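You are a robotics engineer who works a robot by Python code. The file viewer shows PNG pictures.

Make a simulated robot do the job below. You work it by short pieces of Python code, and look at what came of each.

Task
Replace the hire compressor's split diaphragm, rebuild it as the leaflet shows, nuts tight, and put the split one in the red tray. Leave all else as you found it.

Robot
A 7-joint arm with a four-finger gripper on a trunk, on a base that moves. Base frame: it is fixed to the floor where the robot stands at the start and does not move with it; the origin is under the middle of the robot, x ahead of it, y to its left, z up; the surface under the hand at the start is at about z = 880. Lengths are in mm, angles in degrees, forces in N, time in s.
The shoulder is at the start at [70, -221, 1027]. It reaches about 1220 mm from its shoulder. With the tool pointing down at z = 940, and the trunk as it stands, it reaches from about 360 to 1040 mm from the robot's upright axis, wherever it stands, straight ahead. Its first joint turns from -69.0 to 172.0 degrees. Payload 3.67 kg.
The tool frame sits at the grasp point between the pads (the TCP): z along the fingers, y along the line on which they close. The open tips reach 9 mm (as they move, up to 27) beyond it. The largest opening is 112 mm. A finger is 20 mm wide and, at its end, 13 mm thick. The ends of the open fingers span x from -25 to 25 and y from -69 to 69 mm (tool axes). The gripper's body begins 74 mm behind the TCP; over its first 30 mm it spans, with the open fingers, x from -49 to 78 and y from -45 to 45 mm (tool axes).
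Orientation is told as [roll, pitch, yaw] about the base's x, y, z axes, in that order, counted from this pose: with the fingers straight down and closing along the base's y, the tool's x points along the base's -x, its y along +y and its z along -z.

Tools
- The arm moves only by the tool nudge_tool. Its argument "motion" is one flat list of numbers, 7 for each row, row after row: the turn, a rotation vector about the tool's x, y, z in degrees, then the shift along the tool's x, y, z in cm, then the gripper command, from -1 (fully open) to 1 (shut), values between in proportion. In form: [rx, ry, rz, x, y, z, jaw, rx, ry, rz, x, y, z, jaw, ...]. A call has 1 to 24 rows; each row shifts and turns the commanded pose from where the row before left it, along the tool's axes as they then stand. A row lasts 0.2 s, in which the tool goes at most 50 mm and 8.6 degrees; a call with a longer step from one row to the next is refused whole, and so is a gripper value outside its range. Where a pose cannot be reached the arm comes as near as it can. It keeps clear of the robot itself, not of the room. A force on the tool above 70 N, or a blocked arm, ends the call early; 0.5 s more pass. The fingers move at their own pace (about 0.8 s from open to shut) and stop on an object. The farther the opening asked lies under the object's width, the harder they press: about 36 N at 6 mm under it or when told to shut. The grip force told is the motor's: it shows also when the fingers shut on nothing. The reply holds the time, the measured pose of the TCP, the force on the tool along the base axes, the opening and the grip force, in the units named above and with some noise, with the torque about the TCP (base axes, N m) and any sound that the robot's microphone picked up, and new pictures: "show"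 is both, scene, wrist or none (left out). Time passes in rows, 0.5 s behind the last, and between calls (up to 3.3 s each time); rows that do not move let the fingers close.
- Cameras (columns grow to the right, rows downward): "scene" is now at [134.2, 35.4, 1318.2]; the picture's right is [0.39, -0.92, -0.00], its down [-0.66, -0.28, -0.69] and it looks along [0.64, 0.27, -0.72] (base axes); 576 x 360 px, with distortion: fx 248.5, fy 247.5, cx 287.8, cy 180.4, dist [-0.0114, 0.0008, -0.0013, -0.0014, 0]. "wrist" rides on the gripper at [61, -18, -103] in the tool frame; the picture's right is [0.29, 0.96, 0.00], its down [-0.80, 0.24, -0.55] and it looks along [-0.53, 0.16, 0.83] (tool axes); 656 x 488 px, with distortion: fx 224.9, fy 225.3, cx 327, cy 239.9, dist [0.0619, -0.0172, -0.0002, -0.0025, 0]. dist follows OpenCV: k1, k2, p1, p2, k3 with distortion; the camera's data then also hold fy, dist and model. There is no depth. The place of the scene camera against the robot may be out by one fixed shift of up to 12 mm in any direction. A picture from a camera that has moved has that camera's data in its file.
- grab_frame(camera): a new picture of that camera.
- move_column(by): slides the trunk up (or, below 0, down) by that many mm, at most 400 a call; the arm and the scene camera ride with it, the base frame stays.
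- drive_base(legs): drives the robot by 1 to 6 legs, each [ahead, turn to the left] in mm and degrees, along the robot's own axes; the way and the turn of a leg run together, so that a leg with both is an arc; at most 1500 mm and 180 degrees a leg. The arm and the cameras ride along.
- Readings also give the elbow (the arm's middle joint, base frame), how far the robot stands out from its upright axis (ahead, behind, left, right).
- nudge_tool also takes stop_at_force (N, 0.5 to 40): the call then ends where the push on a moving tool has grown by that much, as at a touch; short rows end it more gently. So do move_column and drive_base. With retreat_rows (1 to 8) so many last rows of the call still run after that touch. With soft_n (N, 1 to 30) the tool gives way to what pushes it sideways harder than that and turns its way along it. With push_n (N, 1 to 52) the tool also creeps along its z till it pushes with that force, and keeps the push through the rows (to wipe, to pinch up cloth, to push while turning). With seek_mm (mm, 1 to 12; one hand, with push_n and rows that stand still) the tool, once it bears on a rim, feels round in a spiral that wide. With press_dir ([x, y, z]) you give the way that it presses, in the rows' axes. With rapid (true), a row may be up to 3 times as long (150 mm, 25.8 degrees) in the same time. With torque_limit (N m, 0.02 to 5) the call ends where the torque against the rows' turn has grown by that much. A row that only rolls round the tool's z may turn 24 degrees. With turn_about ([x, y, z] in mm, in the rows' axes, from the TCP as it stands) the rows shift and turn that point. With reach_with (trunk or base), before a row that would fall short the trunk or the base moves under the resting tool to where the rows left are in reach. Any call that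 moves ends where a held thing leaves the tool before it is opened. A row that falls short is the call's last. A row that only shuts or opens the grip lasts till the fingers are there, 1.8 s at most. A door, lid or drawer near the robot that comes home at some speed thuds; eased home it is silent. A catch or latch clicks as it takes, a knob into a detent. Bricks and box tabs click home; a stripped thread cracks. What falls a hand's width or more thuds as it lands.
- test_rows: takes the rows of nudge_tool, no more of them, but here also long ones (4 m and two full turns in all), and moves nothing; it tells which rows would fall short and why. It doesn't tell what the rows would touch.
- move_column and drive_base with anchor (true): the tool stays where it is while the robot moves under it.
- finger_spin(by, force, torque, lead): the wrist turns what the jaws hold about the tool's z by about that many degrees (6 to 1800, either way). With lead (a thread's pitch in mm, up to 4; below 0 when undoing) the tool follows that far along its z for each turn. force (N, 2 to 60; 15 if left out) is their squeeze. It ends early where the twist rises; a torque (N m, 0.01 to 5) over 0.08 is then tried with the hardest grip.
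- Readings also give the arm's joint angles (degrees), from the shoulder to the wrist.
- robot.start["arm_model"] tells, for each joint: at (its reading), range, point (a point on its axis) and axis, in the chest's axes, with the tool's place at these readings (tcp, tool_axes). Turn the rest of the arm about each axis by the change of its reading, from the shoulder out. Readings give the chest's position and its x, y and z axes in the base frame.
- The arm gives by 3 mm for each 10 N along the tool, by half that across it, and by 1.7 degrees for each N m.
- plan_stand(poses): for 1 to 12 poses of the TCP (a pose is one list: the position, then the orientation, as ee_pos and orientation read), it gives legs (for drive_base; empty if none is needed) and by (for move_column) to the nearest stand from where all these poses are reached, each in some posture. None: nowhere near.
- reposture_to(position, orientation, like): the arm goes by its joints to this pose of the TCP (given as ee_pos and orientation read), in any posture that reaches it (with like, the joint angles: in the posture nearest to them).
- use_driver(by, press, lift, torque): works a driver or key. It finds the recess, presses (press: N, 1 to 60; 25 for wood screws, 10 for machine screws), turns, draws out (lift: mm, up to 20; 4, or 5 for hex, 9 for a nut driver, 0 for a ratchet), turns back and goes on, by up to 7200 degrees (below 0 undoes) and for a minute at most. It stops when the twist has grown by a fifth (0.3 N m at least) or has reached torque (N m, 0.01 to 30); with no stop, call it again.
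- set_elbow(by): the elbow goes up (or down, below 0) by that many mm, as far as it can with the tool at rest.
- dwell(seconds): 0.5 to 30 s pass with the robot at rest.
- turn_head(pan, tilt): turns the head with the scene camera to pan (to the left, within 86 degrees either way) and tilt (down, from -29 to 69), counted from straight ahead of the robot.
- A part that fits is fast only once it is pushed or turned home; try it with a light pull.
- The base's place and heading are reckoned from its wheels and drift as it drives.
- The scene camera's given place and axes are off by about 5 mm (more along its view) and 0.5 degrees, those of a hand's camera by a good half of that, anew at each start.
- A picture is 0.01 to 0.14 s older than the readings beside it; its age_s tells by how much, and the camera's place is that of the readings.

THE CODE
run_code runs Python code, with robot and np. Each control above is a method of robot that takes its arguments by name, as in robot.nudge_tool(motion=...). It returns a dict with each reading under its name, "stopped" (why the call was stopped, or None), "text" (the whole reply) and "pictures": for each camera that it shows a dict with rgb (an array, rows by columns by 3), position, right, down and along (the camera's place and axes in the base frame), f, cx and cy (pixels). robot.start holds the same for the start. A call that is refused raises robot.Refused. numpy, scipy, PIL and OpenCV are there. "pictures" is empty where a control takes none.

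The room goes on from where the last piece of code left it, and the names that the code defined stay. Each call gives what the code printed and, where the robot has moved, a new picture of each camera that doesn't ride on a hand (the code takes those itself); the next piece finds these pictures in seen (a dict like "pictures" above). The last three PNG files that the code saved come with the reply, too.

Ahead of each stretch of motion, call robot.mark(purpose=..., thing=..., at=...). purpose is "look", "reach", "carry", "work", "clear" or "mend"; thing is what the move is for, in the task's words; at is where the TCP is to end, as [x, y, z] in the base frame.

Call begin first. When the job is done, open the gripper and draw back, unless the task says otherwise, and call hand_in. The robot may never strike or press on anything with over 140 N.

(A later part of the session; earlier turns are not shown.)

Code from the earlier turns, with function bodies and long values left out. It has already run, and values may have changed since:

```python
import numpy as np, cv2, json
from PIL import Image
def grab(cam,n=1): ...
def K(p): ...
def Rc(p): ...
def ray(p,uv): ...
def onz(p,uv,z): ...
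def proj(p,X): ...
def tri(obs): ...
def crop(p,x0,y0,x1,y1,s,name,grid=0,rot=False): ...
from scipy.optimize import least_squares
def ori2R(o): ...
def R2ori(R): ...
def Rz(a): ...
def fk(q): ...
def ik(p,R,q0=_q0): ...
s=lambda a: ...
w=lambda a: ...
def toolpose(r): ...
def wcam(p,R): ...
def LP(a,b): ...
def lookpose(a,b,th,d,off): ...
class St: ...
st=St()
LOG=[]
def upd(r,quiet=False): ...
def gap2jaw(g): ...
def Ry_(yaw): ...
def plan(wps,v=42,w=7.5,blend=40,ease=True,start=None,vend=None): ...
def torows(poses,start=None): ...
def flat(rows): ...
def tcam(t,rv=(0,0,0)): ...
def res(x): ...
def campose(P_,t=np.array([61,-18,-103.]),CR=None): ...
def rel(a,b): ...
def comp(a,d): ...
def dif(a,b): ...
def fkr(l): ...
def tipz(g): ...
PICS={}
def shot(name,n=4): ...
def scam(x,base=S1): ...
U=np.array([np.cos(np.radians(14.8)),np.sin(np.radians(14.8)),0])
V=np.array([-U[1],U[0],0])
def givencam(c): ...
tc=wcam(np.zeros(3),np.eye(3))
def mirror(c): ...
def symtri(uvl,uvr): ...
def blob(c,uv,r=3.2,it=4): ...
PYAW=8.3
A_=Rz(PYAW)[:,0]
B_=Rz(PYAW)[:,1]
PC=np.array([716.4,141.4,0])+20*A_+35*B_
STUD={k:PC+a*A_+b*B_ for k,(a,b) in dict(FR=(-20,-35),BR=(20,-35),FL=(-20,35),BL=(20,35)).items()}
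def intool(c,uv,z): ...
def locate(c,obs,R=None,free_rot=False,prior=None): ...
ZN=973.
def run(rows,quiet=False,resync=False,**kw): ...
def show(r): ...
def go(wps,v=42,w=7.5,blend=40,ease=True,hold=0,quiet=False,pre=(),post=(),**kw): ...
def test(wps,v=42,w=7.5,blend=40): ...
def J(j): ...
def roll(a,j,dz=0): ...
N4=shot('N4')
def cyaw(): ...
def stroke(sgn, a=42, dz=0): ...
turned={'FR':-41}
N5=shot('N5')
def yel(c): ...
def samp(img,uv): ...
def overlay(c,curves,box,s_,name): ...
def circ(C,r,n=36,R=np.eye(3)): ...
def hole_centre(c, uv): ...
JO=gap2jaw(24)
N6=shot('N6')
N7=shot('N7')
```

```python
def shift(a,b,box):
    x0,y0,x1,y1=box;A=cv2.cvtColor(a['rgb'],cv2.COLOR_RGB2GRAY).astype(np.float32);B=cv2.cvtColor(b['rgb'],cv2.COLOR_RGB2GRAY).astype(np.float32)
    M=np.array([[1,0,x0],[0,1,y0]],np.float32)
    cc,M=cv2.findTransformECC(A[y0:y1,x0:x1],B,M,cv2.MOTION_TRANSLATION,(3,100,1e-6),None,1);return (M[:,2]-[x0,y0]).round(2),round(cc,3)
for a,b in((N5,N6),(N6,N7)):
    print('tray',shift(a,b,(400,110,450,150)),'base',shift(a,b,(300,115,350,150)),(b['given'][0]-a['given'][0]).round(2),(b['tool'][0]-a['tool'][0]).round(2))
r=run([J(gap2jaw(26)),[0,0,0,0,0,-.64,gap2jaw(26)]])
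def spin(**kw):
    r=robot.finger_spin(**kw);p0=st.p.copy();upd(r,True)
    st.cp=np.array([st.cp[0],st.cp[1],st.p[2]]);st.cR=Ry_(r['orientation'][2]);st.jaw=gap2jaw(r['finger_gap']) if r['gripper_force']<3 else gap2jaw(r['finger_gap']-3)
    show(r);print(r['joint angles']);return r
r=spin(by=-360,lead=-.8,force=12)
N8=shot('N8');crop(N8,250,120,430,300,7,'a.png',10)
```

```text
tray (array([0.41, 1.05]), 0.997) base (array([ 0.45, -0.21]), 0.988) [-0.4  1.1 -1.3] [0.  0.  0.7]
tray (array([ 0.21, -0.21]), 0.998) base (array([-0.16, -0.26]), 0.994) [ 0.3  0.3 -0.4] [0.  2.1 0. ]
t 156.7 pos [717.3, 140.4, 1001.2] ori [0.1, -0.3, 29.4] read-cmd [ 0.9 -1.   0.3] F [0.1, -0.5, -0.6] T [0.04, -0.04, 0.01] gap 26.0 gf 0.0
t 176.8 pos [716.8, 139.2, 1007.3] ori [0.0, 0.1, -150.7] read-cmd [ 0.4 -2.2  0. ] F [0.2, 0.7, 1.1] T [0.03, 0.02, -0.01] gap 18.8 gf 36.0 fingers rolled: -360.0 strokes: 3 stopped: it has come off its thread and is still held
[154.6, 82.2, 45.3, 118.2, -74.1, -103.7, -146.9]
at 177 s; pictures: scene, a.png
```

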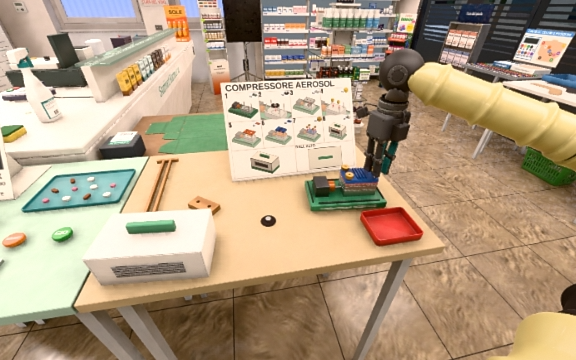

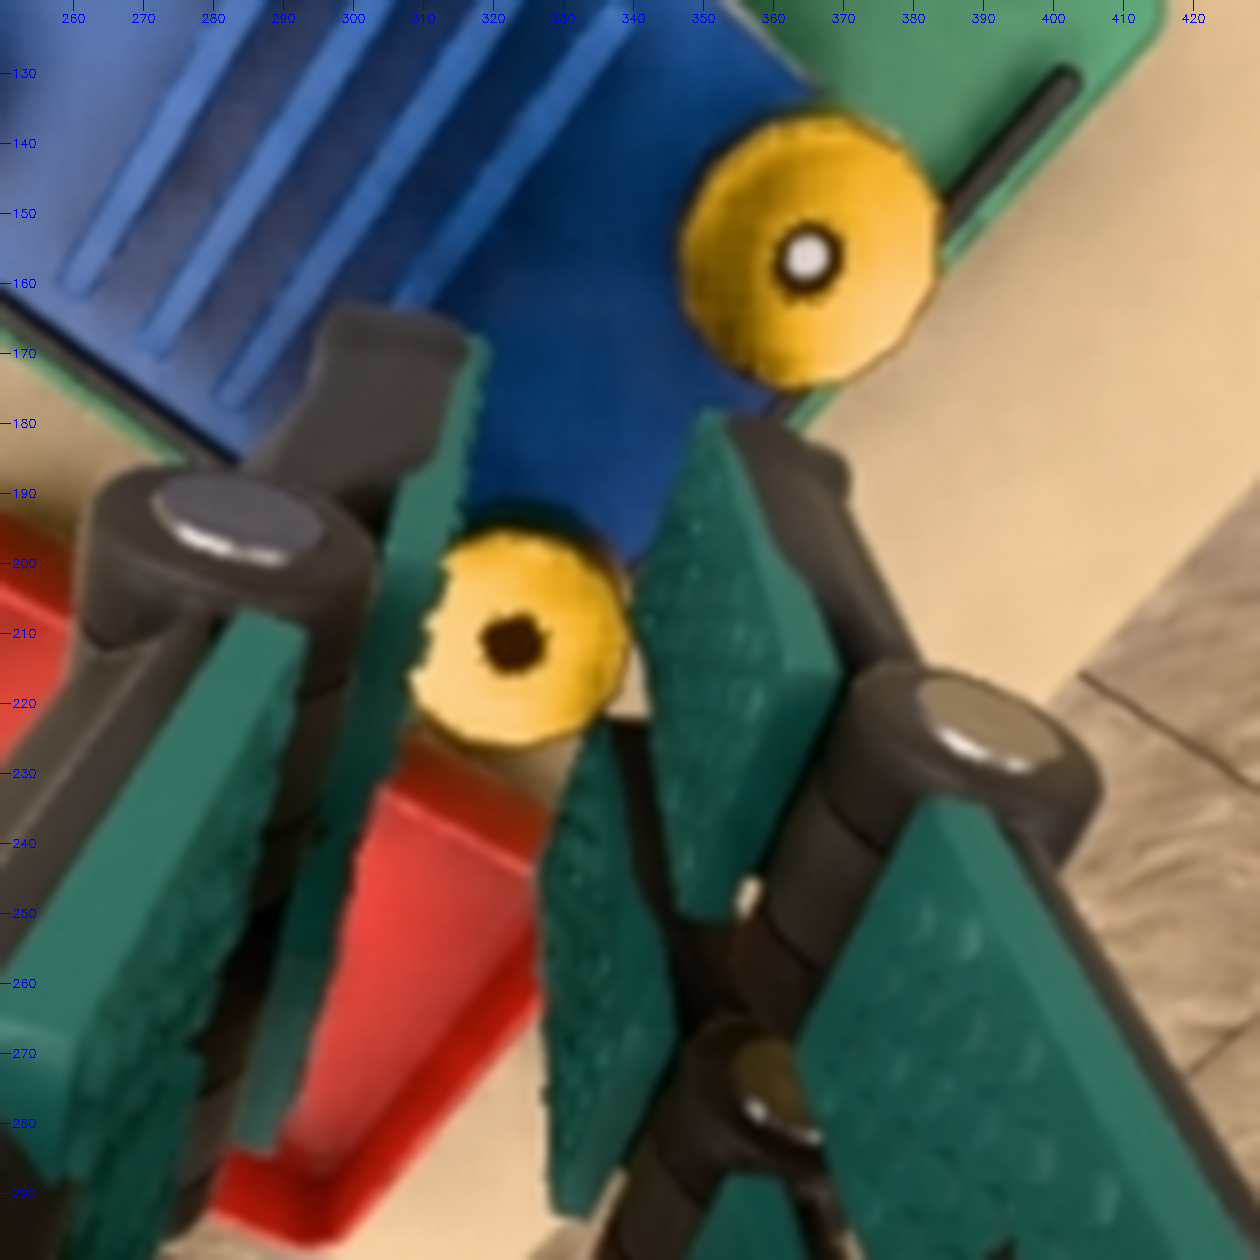

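```python
print(hole_centre(N8,(323,211.6)))
st.jaw=1.
NUTP={k:(620*U+v*V) for k,v in zip(('FR','BR','FL','BL'),(62,108,154,200))}
print(NUTP)
P=NUTP['FR'];Rn=Ry_(165)
wps=[(st.cp+[0,0,22],None,1),((P[0],P[1],1015),Rn),((P[0],P[1],926),Rn)]
test(wps,v=30,blend=20)
robot.mark(purpose='carry',thing='front right nut',at=[P[0],P[1],916])
r=go(wps,v=30,blend=20);print(r['joint angles'])
r=go([((P[0],P[1],910),Rn)],v=2,ease=False,stop_at_force=3)
T1=shot('T1');crop(T1,0,0,656,400,2,'a.png',20)
```

```text
[322.78571429 211.66666667]
{'FR': array([583.59286394, 218.31942001,   0.        ]), 'BR': array([571.84235908, 262.79329589,   0.        ]), 'FL': array([560.09185421, 307.26717177,   0.        ]), 'BL': array([548.34134935, 351.74104764,   0.        ])}
11 every row is in reach
t 179.3 pos [581.8, 218.4, 926.0] ori [0.0, 0.0, 165.1] read-cmd [-1.8  0.1  0. ] F [0.0, 0.4, -0.6] T [0.0, 0.02, 0.02] gap 18.8 gf 36.1
[148.8, 81.9, 45.7, 138.4, -74.9, -94.2, -83.5]
t 181.1 pos [582.9, 217.8, 918.1] ori [-0.1, 0.0, 165.1] read-cmd [-0.7 -0.5  0. ] F [0.0, 0.3, 0.9] T [0.01, 0.02, 0.0] gap 18.8 gf 36.3 stopped in row 6: the force on the tool changed by as much as was asked; the commanded pose now lies on the row's line, as far along as the tool got
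at 181 s; pictures: scene, a.png
```

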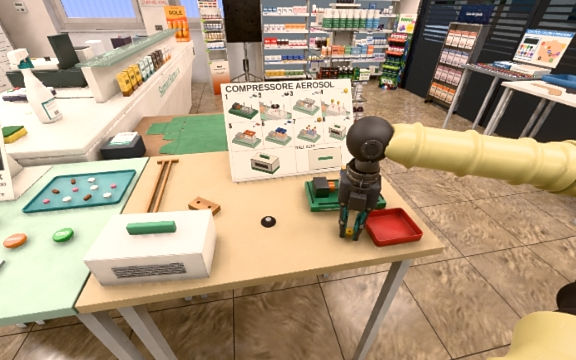

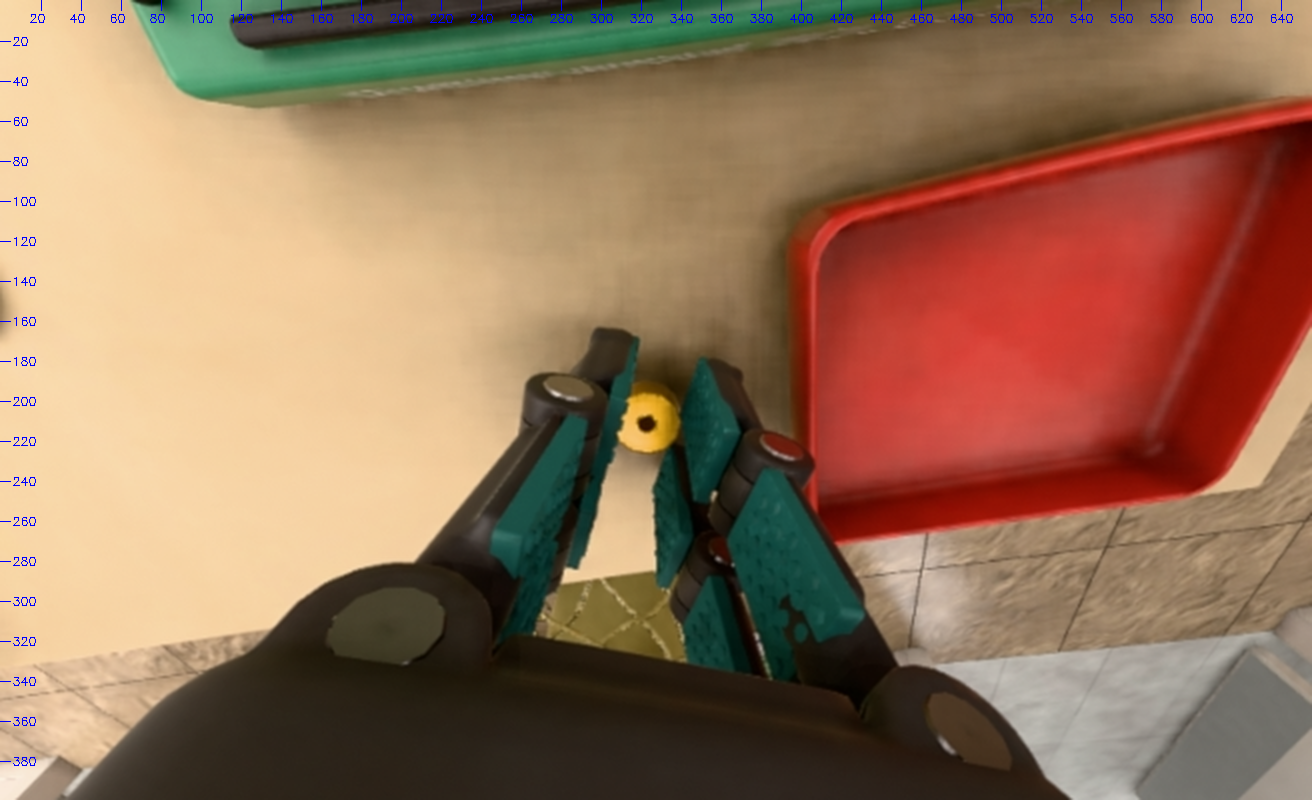

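```python
NUTZ={'FR':st.p[2]}
robot.mark(purpose='reach',thing='back right nut',at=(STUD['BR']+[0,0,995]).tolist())
JW=gap2jaw(32)
wps=[((P[0],P[1],1020),Ry_(150)),(STUD['BR']+[0,0,1022],Ry_(85)),(STUD['BR']+[0,0,1005],Ry_(80))]
r=go(wps,v=30,blend=25,pre=[J(JW)]);print(r['joint angles'])
B1=shot('B1')
im=overlay(B1,[(circ(STUD[k]+[0,0,ZN],11),(255,0,0)) for k in STUD],(220,110,440,320),6,'a.png')
```

```text
t 184.9 pos [755.6, 147.0, 1005.1] ori [-0.2, 0.0, 80.1] read-cmd [-0.4 -0.2  0.1] F [-0.2, -0.8, 0.2] T [0.01, -0.04, -0.02] gap 31.6 gf 0.0
[153.0, 78.3, 42.9, 113.4, -74.3, -99.6, -21.1]
at 185 s; pictures: scene, a.png
```

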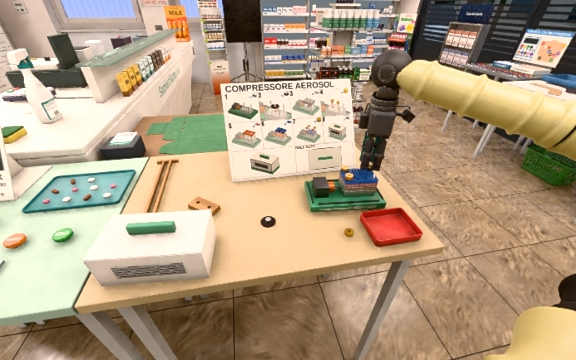

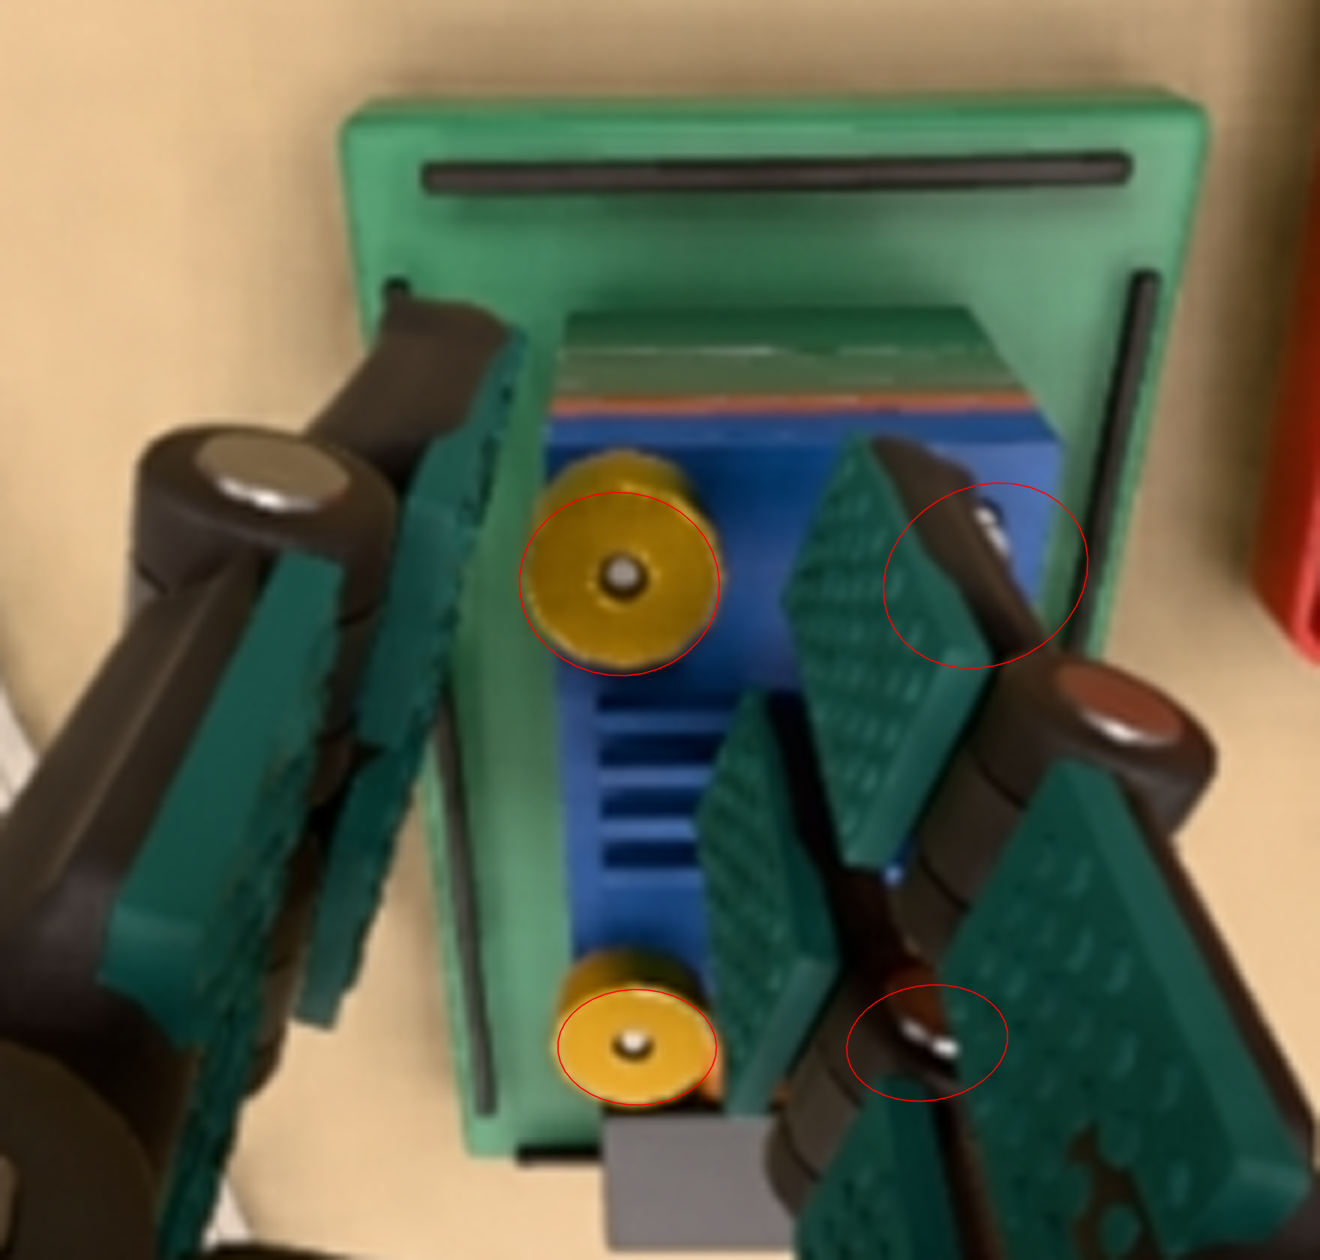

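```python
def shot(name,n=4):
    g=grab('wrist',n);c=wcam(st.cp.copy(),st.R.copy());c['rgb']=g['rgb'];c['given']=(g['position'],Rc(g));c['tool']=(st.cp.copy(),st.R.copy());c['read']=st.p.copy();c['gap']=st.last['finger_gap'];PICS[name]=c;return c
B1=shot('B1')
uv=hole_centre(B1,(323.4,205.5));ub=blob(B1,(323.4,205.2));u2=blob(B1,(325.2,283.2));print(uv,ub,u2)
for z in(972,972.5,973):
    a=onz(B1,ub,z);b=onz(B1,u2,z);print(z,a.round(2),np.linalg.norm(a-b).round(2),np.degrees(np.arctan2(*(b-a)[[1,0]])).round(2))
ZN=972.5
X=onz(B1,ub,ZN);print(X-STUD['BR'])
robot.mark(purpose='work',thing='back right nut (undo)',at=[X[0],X[1],1000])
r=go([((X[0],X[1],995),Ry_(80),gap2jaw(27))],v=4,post=[J(1),J(1),J(1)])
B2=shot('B2');print(hole_centre(B2,(323,214.5)))
for a in(3,4,5):
    r=run([roll(-a,1)])
```

```text
[323.28888889 205.91111111] [323.39226394 205.01808874] [325.14315101 282.82857746]
972 [756.11 145.95 972.  ] 70.5 97.57
972.5 [756.12 145.72 972.5 ] 70.24 97.57
973 [756.14 145.49 973.  ] 69.98 97.57
[ 1.42661563e-01 -1.45572616e+00  9.72500000e+02]
t 187.1 pos [754.3, 145.1, 994.8] ori [-0.1, -0.1, 80.3] read-cmd [-1.8 -0.6 -0.2] F [1.4, 1.1, -1.0] T [-0.01, 0.0, 0.03] gap 18.3 gf 35.7 mean force: [1.75, 0.68, -0.02]
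[322.60416667 214.60416667]
t 187.7 pos [754.4, 145.1, 994.8] ori [-0.1, 0.0, 83.0] read-cmd [-1.7 -0.6 -0.2] F [-2.3, 2.2, 1.2] T [-0.05, 0.03, -0.06] gap 18.3 gf 36.3
t 188.1 pos [754.4, 145.1, 994.8] ori [-0.1, 0.0, 86.8] read-cmd [-1.7 -0.6 -0.2] F [-1.8, -0.3, 0.7] T [-0.03, -0.06, -0.07] gap 18.3 gf 36.0
t 188.7 pos [754.4, 145.1, 994.8] ori [-0.1, -0.1, 92.0] read-cmd [-1.7 -0.6 -0.2] F [-1.6, 1.9, 1.1] T [0.01, 0.0, -0.04] gap 18.3 gf 36.2
at 189 s; pictures: scene
```

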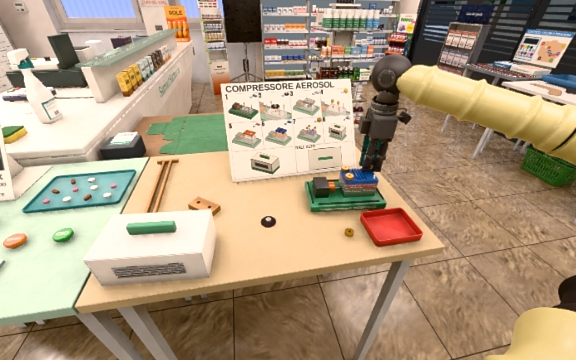

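```python
PITCH=.8
def rolls(a,j,follow=False,step=23.9):
    n=int(np.ceil(abs(a)/step));return [roll(a/n,j,PITCH*a/n/360 if follow else 0) for _ in range(n)]
def longstroke(a,quiet=True,tl=.3):
    r=run([J(JO)]+rolls(-a,JO),quiet=quiet,torque_limit=tl)
    if r['stopped']: return r
    return run([J(1)]+rolls(a,1,True),torque_limit=tl)
r=run(rolls(-116,1,True),torque_limit=.3);turned['BR']=-128
for i in range(5):
    r=longstroke(-286,quiet=i>0)
    if r['stopped']: break
    turned['BR']-=286
print(turned,cyaw(),r['joint angles'],st.cp)
B3=shot('B3');crop(B3,250,120,430,300,6,'a.png',10);print(hole_centre(B3,(323,214.5)))
```

```text
t 190.2 pos [754.4, 145.1, 995.1] ori [-0.1, 0.2, -151.7] read-cmd [-1.7 -0.6 -0.2] F [-1.5, 3.2, -0.5] T [-0.02, 0.02, -0.05] gap 18.3 gf 35.2
t 193.8 pos [754.5, 145.3, 994.7] ori [-0.1, 0.0, -77.8] read-cmd [-1.6 -0.4 -0.6] F [0.5, -0.3, 0.5] T [-0.02, 0.02, -0.02] gap 23.4 gf 0.1
t 197.3 pos [756.6, 146.0, 995.4] ori [0.0, 0.1, -151.7] read-cmd [ 0.5  0.3 -0.5] F [1.8, 1.6, -0.2] T [-0.02, -0.03, -0.04] gap 19.5 gf 35.7
t 204.5 pos [755.9, 146.2, 997.2] ori [0.0, 0.3, -151.9] read-cmd [-0.2  0.5  0.7] F [0.2, 1.4, -0.8] T [0.0, -0.06, -0.03] gap 18.2 gf 36.2
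t 211.6 pos [755.7, 146.1, 996.3] ori [-0.1, 0.0, -151.8] read-cmd [-0.4  0.4 -0.9] F [-3.1, -0.8, -1.9] T [-0.03, -0.05, -0.01] gap 18.8 gf 35.7
t 218.7 pos [756.5, 145.3, 998.2] ori [0.0, -0.1, -151.7] read-cmd [ 0.4 -0.4  0.4] F [-2.9, -0.2, 0.7] T [-0.1, -0.04, 0.01] gap 18.2 gf 35.6
t 226.2 pos [755.8, 146.3, 1000.4] ori [0.1, 0.2, -151.9] read-cmd [-0.3  0.6  2. ] F [-2.2, 1.6, 0.1] T [0.05, 0.06, 0.0] gap 18.5 gf 35.9
{'FR': -1931, 'BR': -1558} -151.99999999999997 [149.1, 79.4, 47.3, 113.5, -75.3, -100.6, -148.9] [756.12369313 145.71852188 998.43555556]
[322.50980392 213.82352941]
at 226 s; pictures: scene, a.png
```

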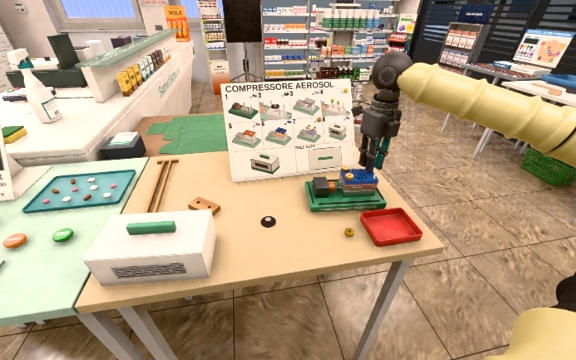

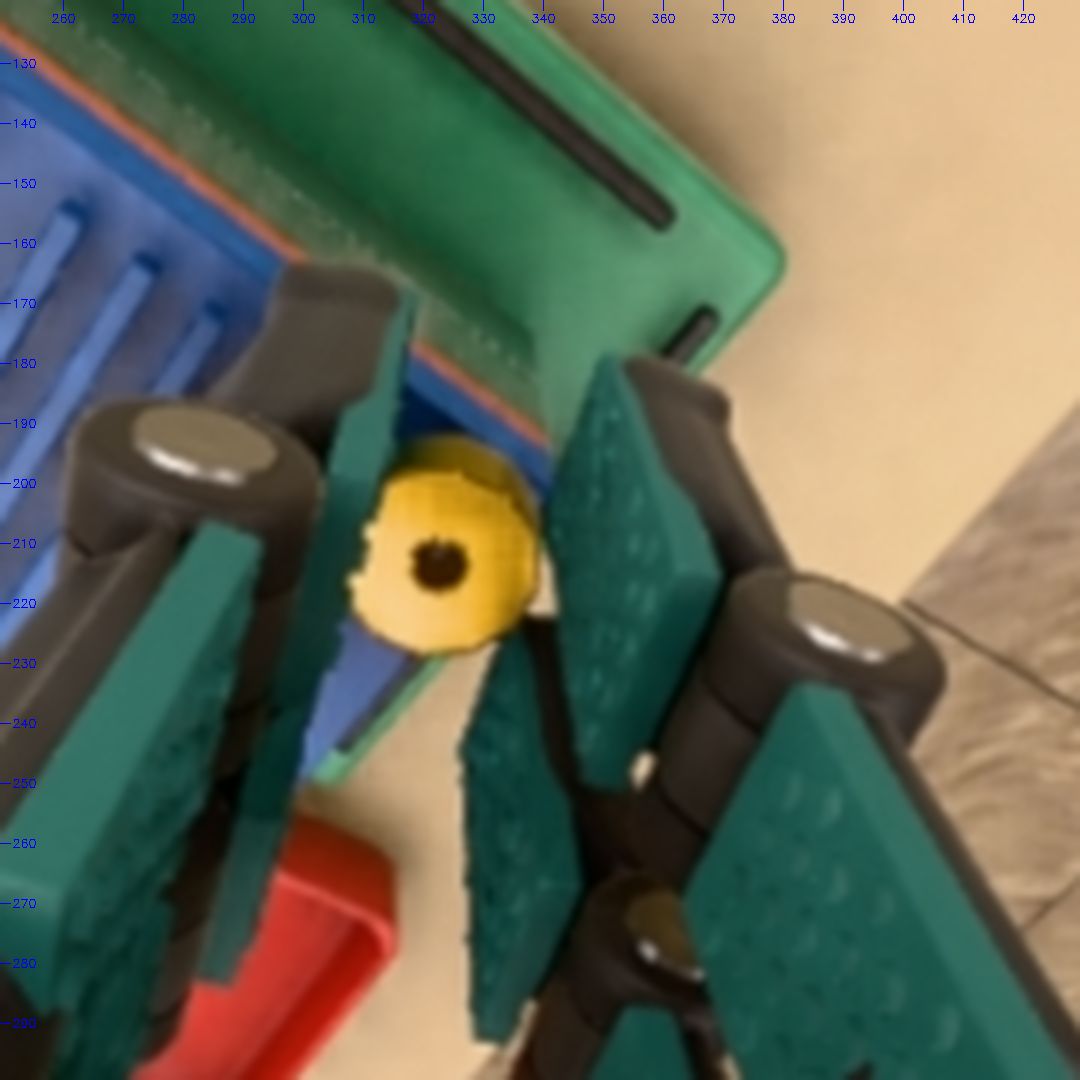

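```python
r=longstroke(-286);turned['BR']-=286
B4=shot('B4');print(hole_centre(B4,(323,214)))
r=go([(st.cp+[0,0,3],None,1)],v=1,ease=False,stop_at_force=4)
B5=shot('B5');print(hole_centre(B5,(323,214)))
```

```text
t 233.6 pos [755.5, 146.3, 1002.2] ori [0.2, -0.1, -151.8] read-cmd [-0.6  0.6  3.1] F [-1.1, -1.3, -0.5] T [-0.05, 0.0, 0.02] gap 18.7 gf 35.8
[322.58181818 212.16363636]
t 234.5 pos [755.3, 146.6, 1004.3] ori [0.1, -0.1, -151.8] read-cmd [-0.8  0.9  2.2] F [-0.4, 0.4, 0.8] T [0.0, 0.02, -0.04] gap 18.7 gf 35.8
[322.57142857 212.28571429]
at 234 s; pictures: scene
```

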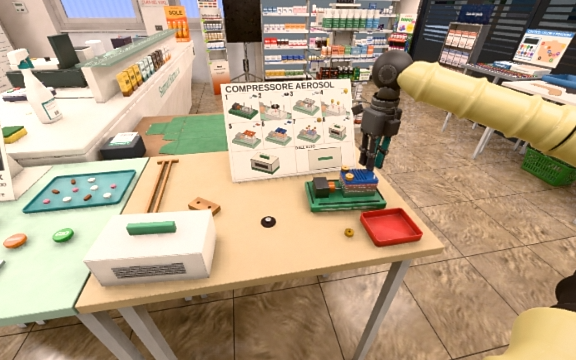

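```python
for l in LOG[-18:]: print(l['t'],l['ee_pos'],(np.array(l['ee_pos'])-l['cmd'][0]).round(1),(fkr(l)[0]-l['cmd'][0]).round(1),l['chest position'])
for c in (B3,B4,B5):
    print((givencam(c)['tool'][0]-c['tool'][0]).round(1))
overlay(B5,[(circ(STUD[k]+[0,0,ZN],11),(255,0,0)) for k in STUD],(100,60,440,320),4,'a.png');
```

```text
187.1 [754.3, 145.1, 994.8] [-1.8 -0.6 -0.2] [-0.1  0.1 -0.6] [12.0, 333.5, 1031.2]
187.7 [754.4, 145.1, 994.8] [-1.7 -0.6 -0.2] [ 0.2  0.3 -0.6] [11.6, 333.7, 1031.2]
188.1 [754.4, 145.1, 994.8] [-1.7 -0.6 -0.2] [-0.2  0.5 -0.2] [11.6, 333.5, 1031.2]
188.7 [754.4, 145.1, 994.8] [-1.7 -0.6 -0.2] [0.3 0.6 0.3] [11.6, 333.7, 1031.2]
190.2 [754.4, 145.1, 995.1] [-1.7 -0.6 -0.2] [-0.4 -0.5  1. ] [11.2, 332.7, 1034.9]
193.8 [754.5, 145.3, 994.7] [-1.6 -0.4 -0.6] [-2.2 -0.8 -0.2] [9.6, 332.0, 1029.7]
197.3 [756.6, 146.0, 995.4] [ 0.5  0.3 -0.5] [ 0.8 -0.  -0.4] [12.5, 333.1, 1031.1]
201.0 [756.5, 146.1, 995.7] [ 0.4  0.4 -0.2] [0.3 0.7 0.1] [11.7, 334.0, 1033.0]
204.5 [755.9, 146.2, 997.2] [-0.2  0.5  0.7] [-0.7  0.2 -0.3] [11.6, 333.5, 1031.3]
208.0 [755.8, 145.6, 996.0] [-0.3 -0.1 -0.5] [-0.6 -0.2  0. ] [11.5, 333.3, 1030.9]
211.6 [755.7, 146.1, 996.3] [-0.4  0.4 -0.9] [-1.   1.1  1.4] [11.1, 334.2, 1033.0]
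215.2 [755.8, 147.1, 997.6] [-0.3  1.4  0.4] [-1.   0.3  0.1] [11.4, 333.3, 1030.8]
218.7 [756.5, 145.3, 998.2] [ 0.4 -0.4  0.4] [-1.2  0.2  0.8] [10.8, 333.7, 1029.9]
222.5 [756.8, 145.3, 998.7] [ 0.7 -0.4  0.9] [-0.6  0.5  1.9] [11.3, 333.8, 1031.1]
226.2 [755.8, 146.3, 1000.4] [-0.3  0.6  2. ] [-0.7  0.3  2. ] [10.8, 333.5, 1031.6]
230.1 [755.4, 144.9, 1001.6] [-0.7 -0.8  3.2] [ 0.6 -0.5  1.6] [12.2, 333.1, 1029.6]
233.6 [755.5, 146.3, 1002.2] [-0.6  0.6  3.1] [-0.5  0.   3.4] [11.3, 332.8, 1032.7]
234.5 [755.3, 146.6, 1004.3] [-0.8  0.9  2.2] [-0.5  0.3  2.7] [11.4, 332.9, 1032.7]
[0.1 0.6 1.8]
[-1.5  1.3  2.9]
[-0.7  1.3  3.3]
at 234 s; pictures: a.png
```

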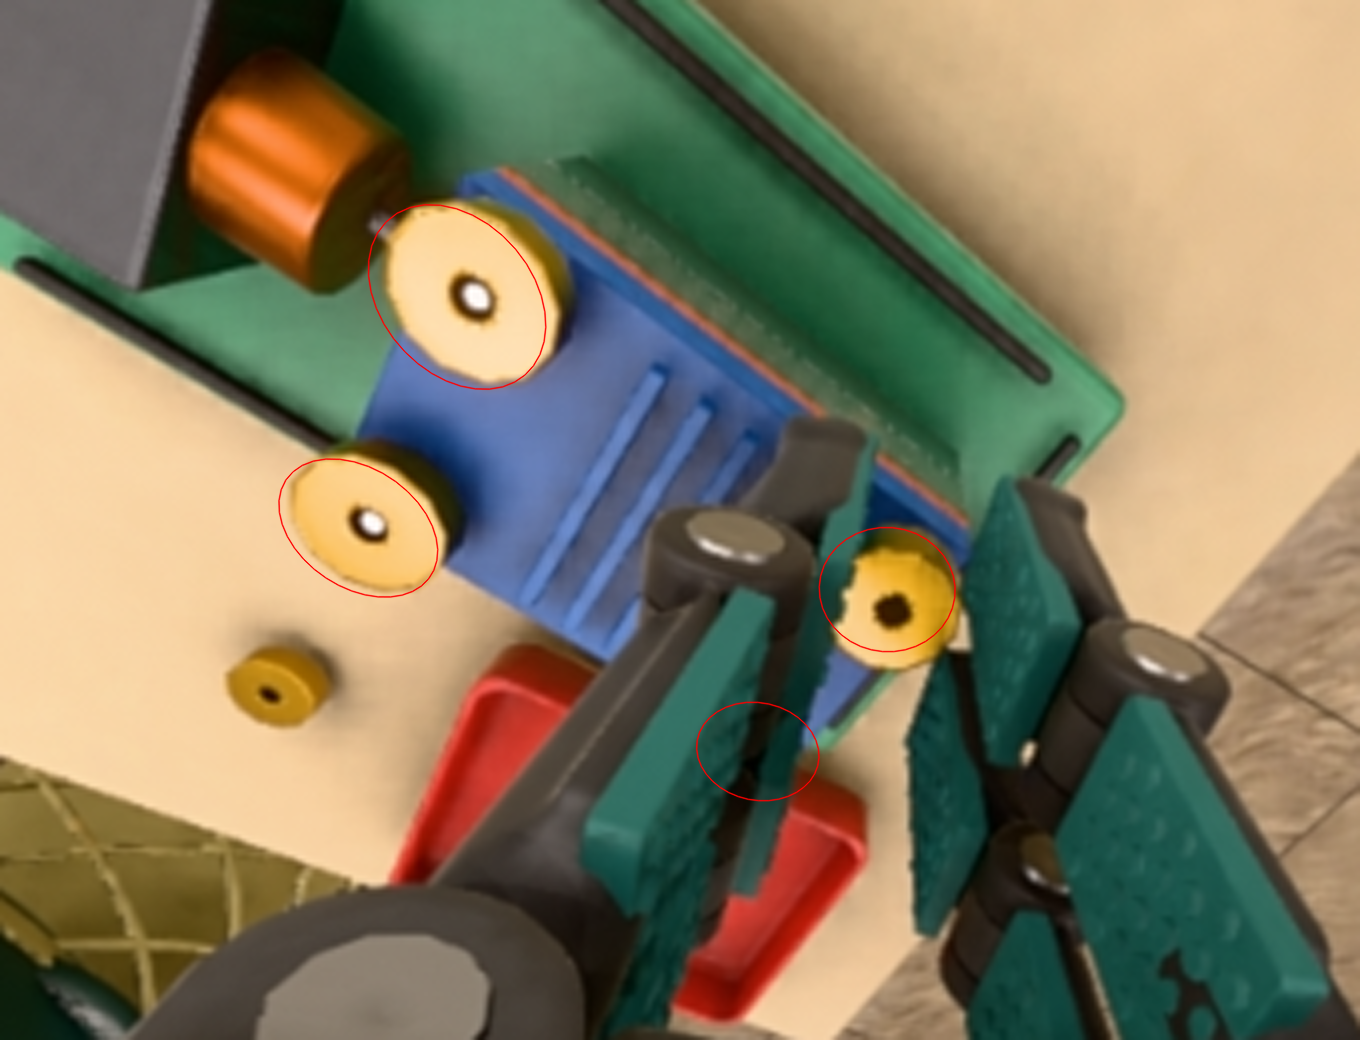

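```python
_run=run
def fuse(k=.6):
    g=robot.grab_frame(camera='wrist')['pictures']['wrist'];pg,_=campose(g);m=(pg+st.p)/2
    F=np.array(st.last['contact_force'])
    st.cp=st.cp+k*(m-st.cp)
def run(rows,quiet=False,resync=False,k=.5,**kw):
    r=_run(rows,quiet,resync,**kw)
    if k: fuse(k)
    return r
fuse(1.)
def setdown(P,yaw,zt,via=1015,up=20,f=3,v=30):
    Rn=Ry_(yaw)
    r=go([(st.cp+[0,0,up],None),((P[0],P[1],via),Rn),((P[0],P[1],zt+6),Rn)],v=v,blend=20)
    if r['stopped']: return r
    return go([((P[0],P[1],zt-4),Rn)],v=2,ease=False,stop_at_force=f)
P=NUTP['BR'];robot.mark(purpose='carry',thing='back right nut',at=[P[0],P[1],917])
r=setdown(P,150,917.3);NUTZ['BR']=st.cp[2];print(st.cp)
T2=shot('T2');crop(T2,200,100,500,320,4,'a.png',20)
```

```text
t 237.4 pos [572.8, 262.4, 923.2] ori [0.2, 0.2, 150.1] read-cmd [ 1.  -0.4 -0.1] F [-0.5, 0.1, -0.2] T [0.04, 0.0, 0.0] gap 18.7 gf 35.8
t 238.9 pos [571.2, 262.7, 916.4] ori [0.1, 0.3, 150.2] read-cmd [-0.8 -0.1  0. ] F [0.4, 0.2, 0.7] T [0.05, -0.01, 0.0] gap 18.7 gf 35.9 stopped in row 5: the force on the tool changed by as much as was asked; the commanded pose now lies on the row's line, as far along as the tool got
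[571.54626286 262.76889121 916.05480906]
at 239 s; pictures: scene, a.png
```

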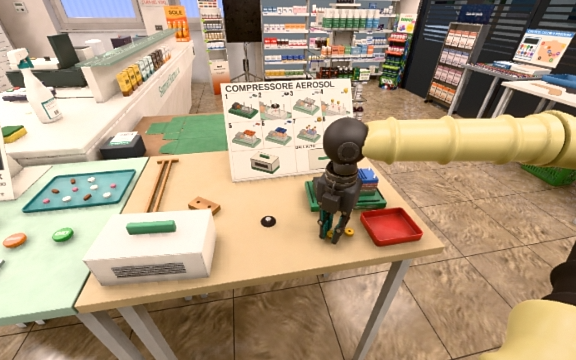

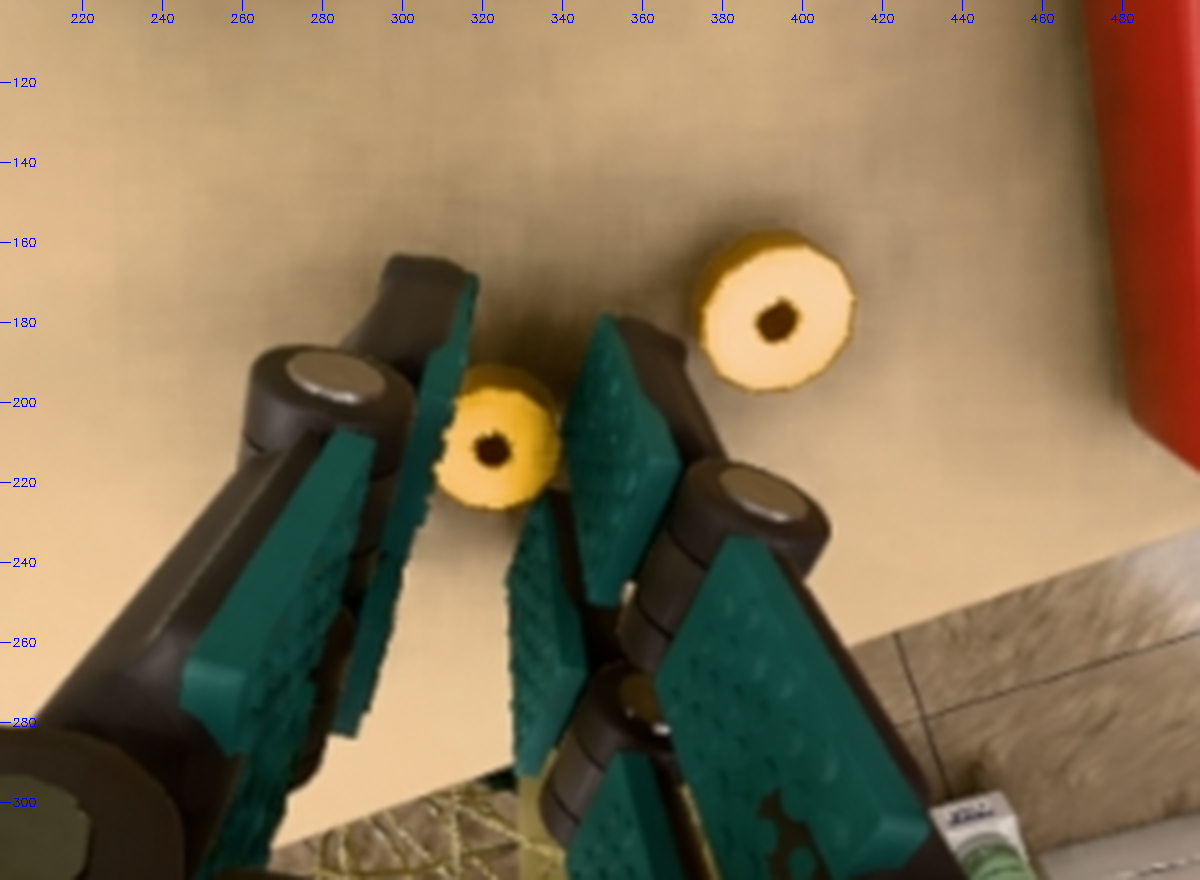

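```python
def to_stud(k,yaw,z=1005,via=1020,jaw=None,rel=25):
    p=st.cp.copy();y0=cyaw();y0=y0+360 if y0<-120 else y0
    wps=[((p[0],p[1],via),Ry_(y0+(yaw-y0)*.3),gap2jaw(rel)),(STUD[k]+[0,0,via],Ry_(y0+(yaw-y0)*.93),gap2jaw(32) if jaw is None else jaw),(STUD[k]+[0,0,z],Ry_(yaw))]
    return go(wps,v=30,blend=25,pre=[J(gap2jaw(rel))])
robot.mark(purpose='reach',thing='front left nut',at=(STUD['FL']+[0,0,995]).tolist())
r=to_stud('FL',PYAW+90-21);print(r['joint angles'])
F1=shot('F1')
overlay(F1,[(circ(STUD[k]+[0,0,ZN],11),(255,0,0)) for k in STUD],(200,40,440,280),5,'a.png')
ub=blob(F1,proj(F1,STUD['FL']+[0,0,ZN])[0]);print(ub,hole_centre(F1,ub),onz(F1,ub,ZN)-STUD['FL'])
```

```text
t 242.7 pos [707.8, 210.3, 1006.7] ori [-0.2, 0.0, 77.6] read-cmd [ 1.5 -0.4  1.7] F [-0.1, 0.6, 0.3] T [-0.01, -0.01, 0.0] gap 31.6 gf 0.1
[152.5, 73.4, 43.4, 119.5, -70.0, -95.3, -9.8]
[323.57336388 205.94352027] [323.67346939 206.65306122] [ 5.36553212e-01 -6.28111420e-01  9.72500000e+02]
at 243 s; pictures: scene, a.png
```

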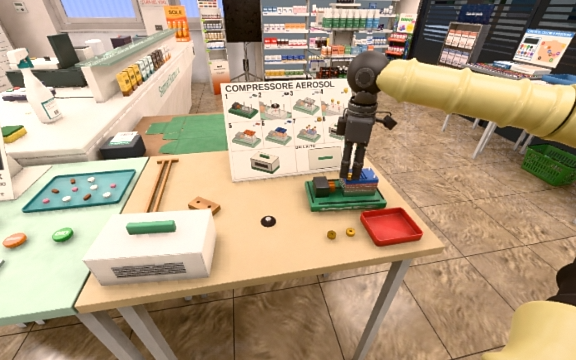

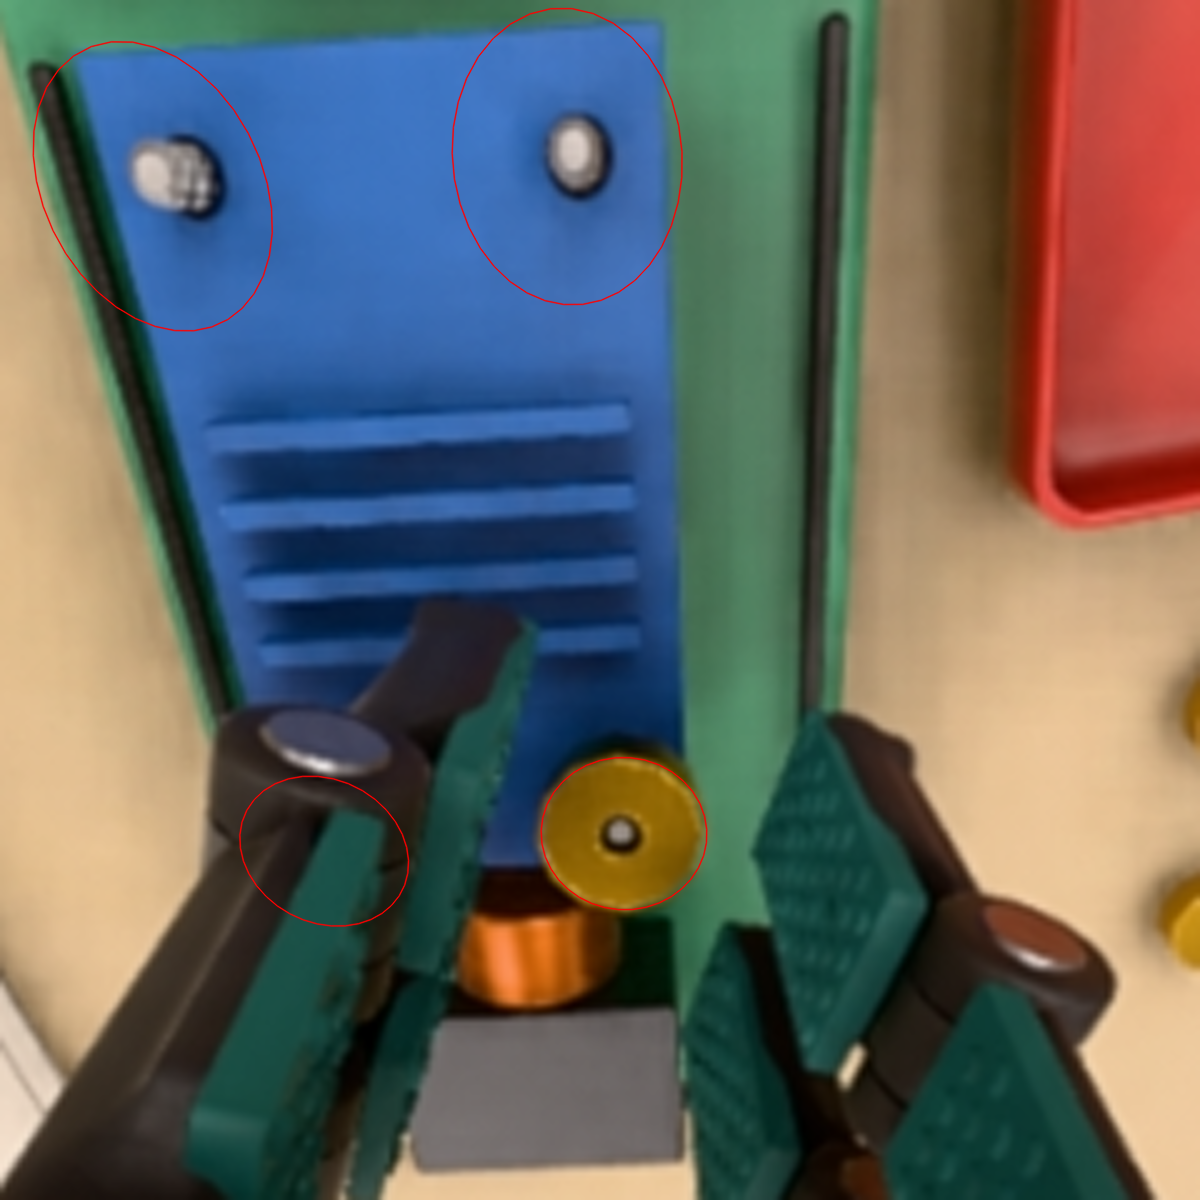

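```python
def setpump(C,yaw):
    global PC,PYAW,A_,B_,STUD
    PC=np.array([C[0],C[1],0.]);PYAW=yaw;A_=Rz(yaw)[:,0];B_=Rz(yaw)[:,1]
    STUD={k:PC+a*A_+b*B_ for k,(a,b) in SAB.items()}
SAB=dict(FR=(-20,-35),BR=(20,-35),FL=(-20,35),BL=(20,35))
def fitpump(c,obs,zprior=1.0):
    """obs: list of ((a,b,z),uv). returns centre, dz, yaw in the picture's frame"""
    def f(x):
        R=Rz(x[3]);return np.r_[np.concatenate([(proj(c,R@np.array([a,b,0])+[x[0],x[1],z+x[2]])[0]-uv)/.3 for (a,b,z),uv in obs]),x[2]/zprior,(x[3]-PYAW)/1.]
    s_=least_squares(f,[PC[0],PC[1],0,PYAW]);print('pump',s_.x.round(2),'was',PC[:2].round(2),round(PYAW,2),'res',(s_.fun[:-2]*.3).round(2));return s_.x
o={'FL':ub,'FR':blob(F1,(314.3,70.5),4.5),'BR':blob(F1,(229.8,74.3),4.5)};print(o)
x=fitpump(F1,[((*SAB[k],ZN),uv) for k,uv in o.items()]);setpump(x[:2],x[3]);st.cp[2]-=x[2]
X=onz(F1,ub,ZN+x[2]);print(X,STUD['FL'])
robot.mark(purpose='work',thing='front left nut (undo)',at=[X[0],X[1],1000])
y0=PYAW+90-21
r=go([((X[0],X[1],1001.5),Ry_(y0),JO)],v=4)
r=go([((X[0],X[1],995),Ry_(y0),JO)],v=3,stop_at_force=4)
F2=shot('F2');crop(F2,250,120,430,300,6,'a.png',10);ub=blob(F2,(323,214.3));print(ub,intool(F2,ub,ZN))
```

```text
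{'FL': array([323.57336388, 205.94352027]), 'FR': array([314.32273297,  69.31074301]), 'BR': array([229.72152287,  74.19987719])}
pump [731.17 177.54   1.01   7.56] was [731.14 178.92] 8.3 res [ 0.17  0.06 -0.34  0.11  0.22 -0.18]
[706.84808669 209.56856585 973.50559316] [706.73608353 209.60255805   0.        ]
t 243.4 pos [707.4, 209.9, 1002.6] ori [0.0, -0.1, 76.6] read-cmd [0.6 0.3 1.1] F [0.3, -0.1, -0.1] T [-0.04, -0.03, 0.03] gap 24.0 gf 0.1
t 244.7 pos [707.3, 209.6, 994.8] ori [0.0, -0.1, 76.6] read-cmd [ 0.5  0.  -0.2] F [-0.4, 0.0, -0.7] T [-0.01, 0.03, 0.01] gap 24.0 gf 0.0
[323.06358426 214.12492572] [-0.12  0.08 22.55]
at 245 s; pictures: scene, a.png
```

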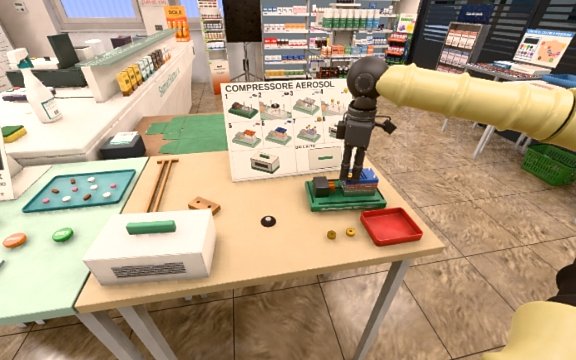

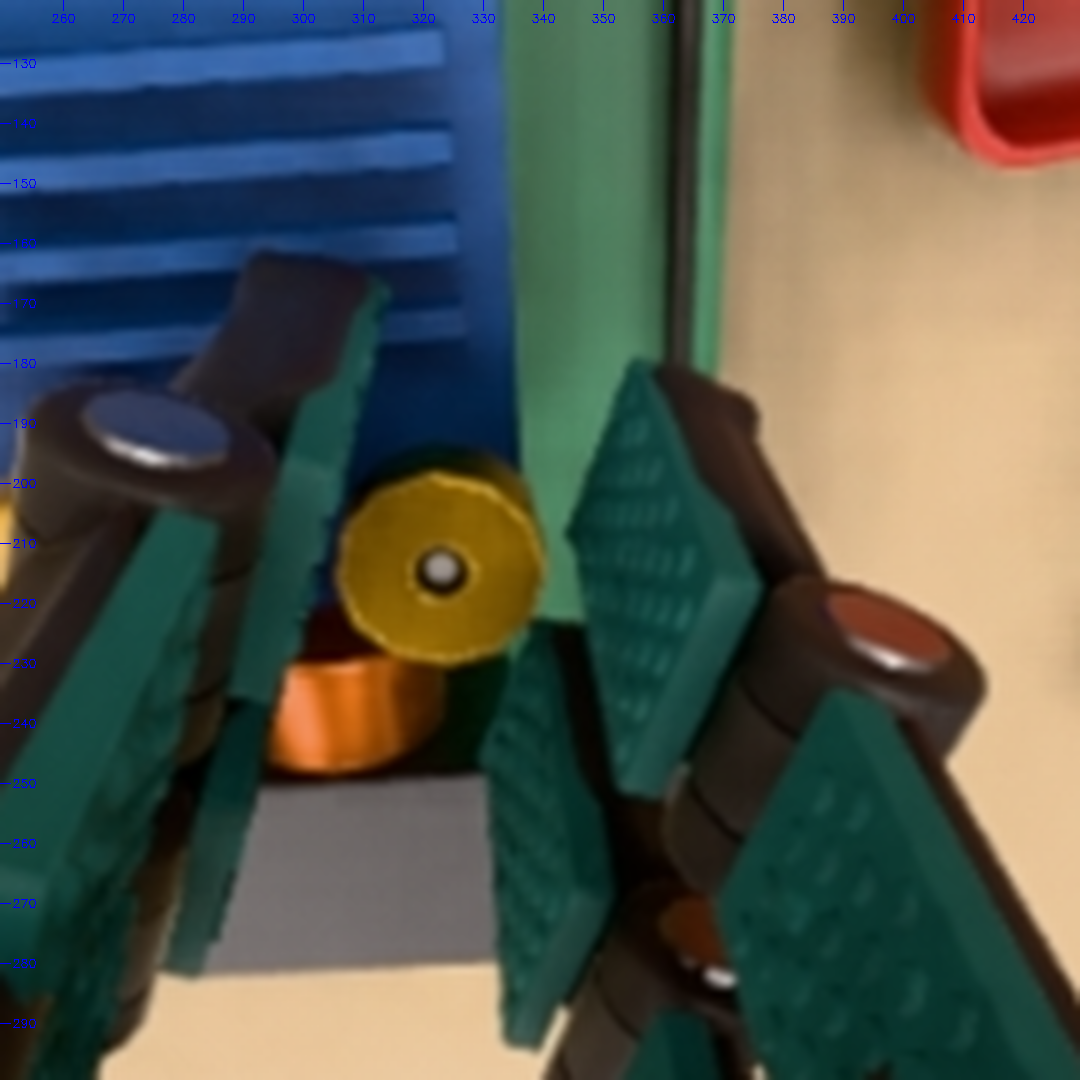

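```python
r=run([J(1),J(1),roll(-4,1)]);r=run([roll(-19.5,1),roll(-19.5,1)]);turned['FL']=-43
for i in range(11):
    r=run(sum([stroke(-1,44) for _ in range(3)],[]),quiet=True);turned['FL']-=132
    c=shot('tmp',2);print(turned['FL'],st.cp.round(1),r['contact_force'],r['wrist_torque'],r['finger_gap'],hole_centre(c,(323,215.5)).round(2))
    if r['stopped']: break
crop(c,250,120,430,300,6,'a.png',10)
```

```text
t 245.9 pos [707.6, 209.7, 995.2] ori [0.0, -0.2, 80.2] read-cmd [ 0.6 -0.2  0.2] F [0.9, 3.1, 0.6] T [0.0, 0.02, -0.07] gap 18.9 gf 36.1
t 246.6 pos [707.6, 209.8, 995.3] ori [0.1, 0.0, 119.8] read-cmd [ 0.4 -0.1 -0. ] F [0.3, 1.2, 1.0] T [0.06, -0.01, -0.01] gap 18.9 gf 35.8
-175 [707.7 209.8 995.5] [2.8, 3.0, 1.1] [0.06, 0.02, -0.01] 19.4 [322.4  214.87]
-307 [707.5 210.2 995.1] [2.1, 3.1, 0.3] [-0.05, 0.02, -0.04] 18.2 [323.   215.43]
-439 [707.  210.5 995.6] [3.1, -2.1, 2.5] [-0.01, 0.02, -0.05] 19.6 [322.9  215.21]
-571 [706.7 210.7 995.8] [3.4, 2.7, 1.0] [0.12, 0.02, -0.03] 18.2 [322.97 215.09]
-703 [707.  210.2 995.8] [3.8, -0.6, 2.2] [0.01, 0.01, -0.02] 19.6 [322.85 216.14]
-835 [707.1 210.1 995.7] [2.1, -1.9, -0.1] [0.02, 0.01, -0.03] 18.8 [323.03 216.06]
-967 [707.3 210.  995.8] [-1.7, 2.8, -0.5] [0.06, -0.04, -0.04] 18.5 [322.91 215.97]
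-1099 [707.3 209.7 995.5] [2.7, -0.6, 1.5] [-0.01, -0.01, -0.03] 19.5 [322.35 216.83]
-1231 [707.1 209.8 995.6] [-1.8, 0.4, -0.1] [0.06, 0.0, -0.01] 18.4 [323.07 216.01]
-1363 [706.9 209.9 995.7] [2.7, 2.9, 0.9] [0.02, -0.06, 0.0] 18.8 [322.86 216.16]
-1495 [707.2 210.1 995.3] [-0.1, -1.1, -0.1] [0.02, -0.01, 0.02] 19.8 [323.43 216.46]
at 327 s; pictures: scene, a.png
```

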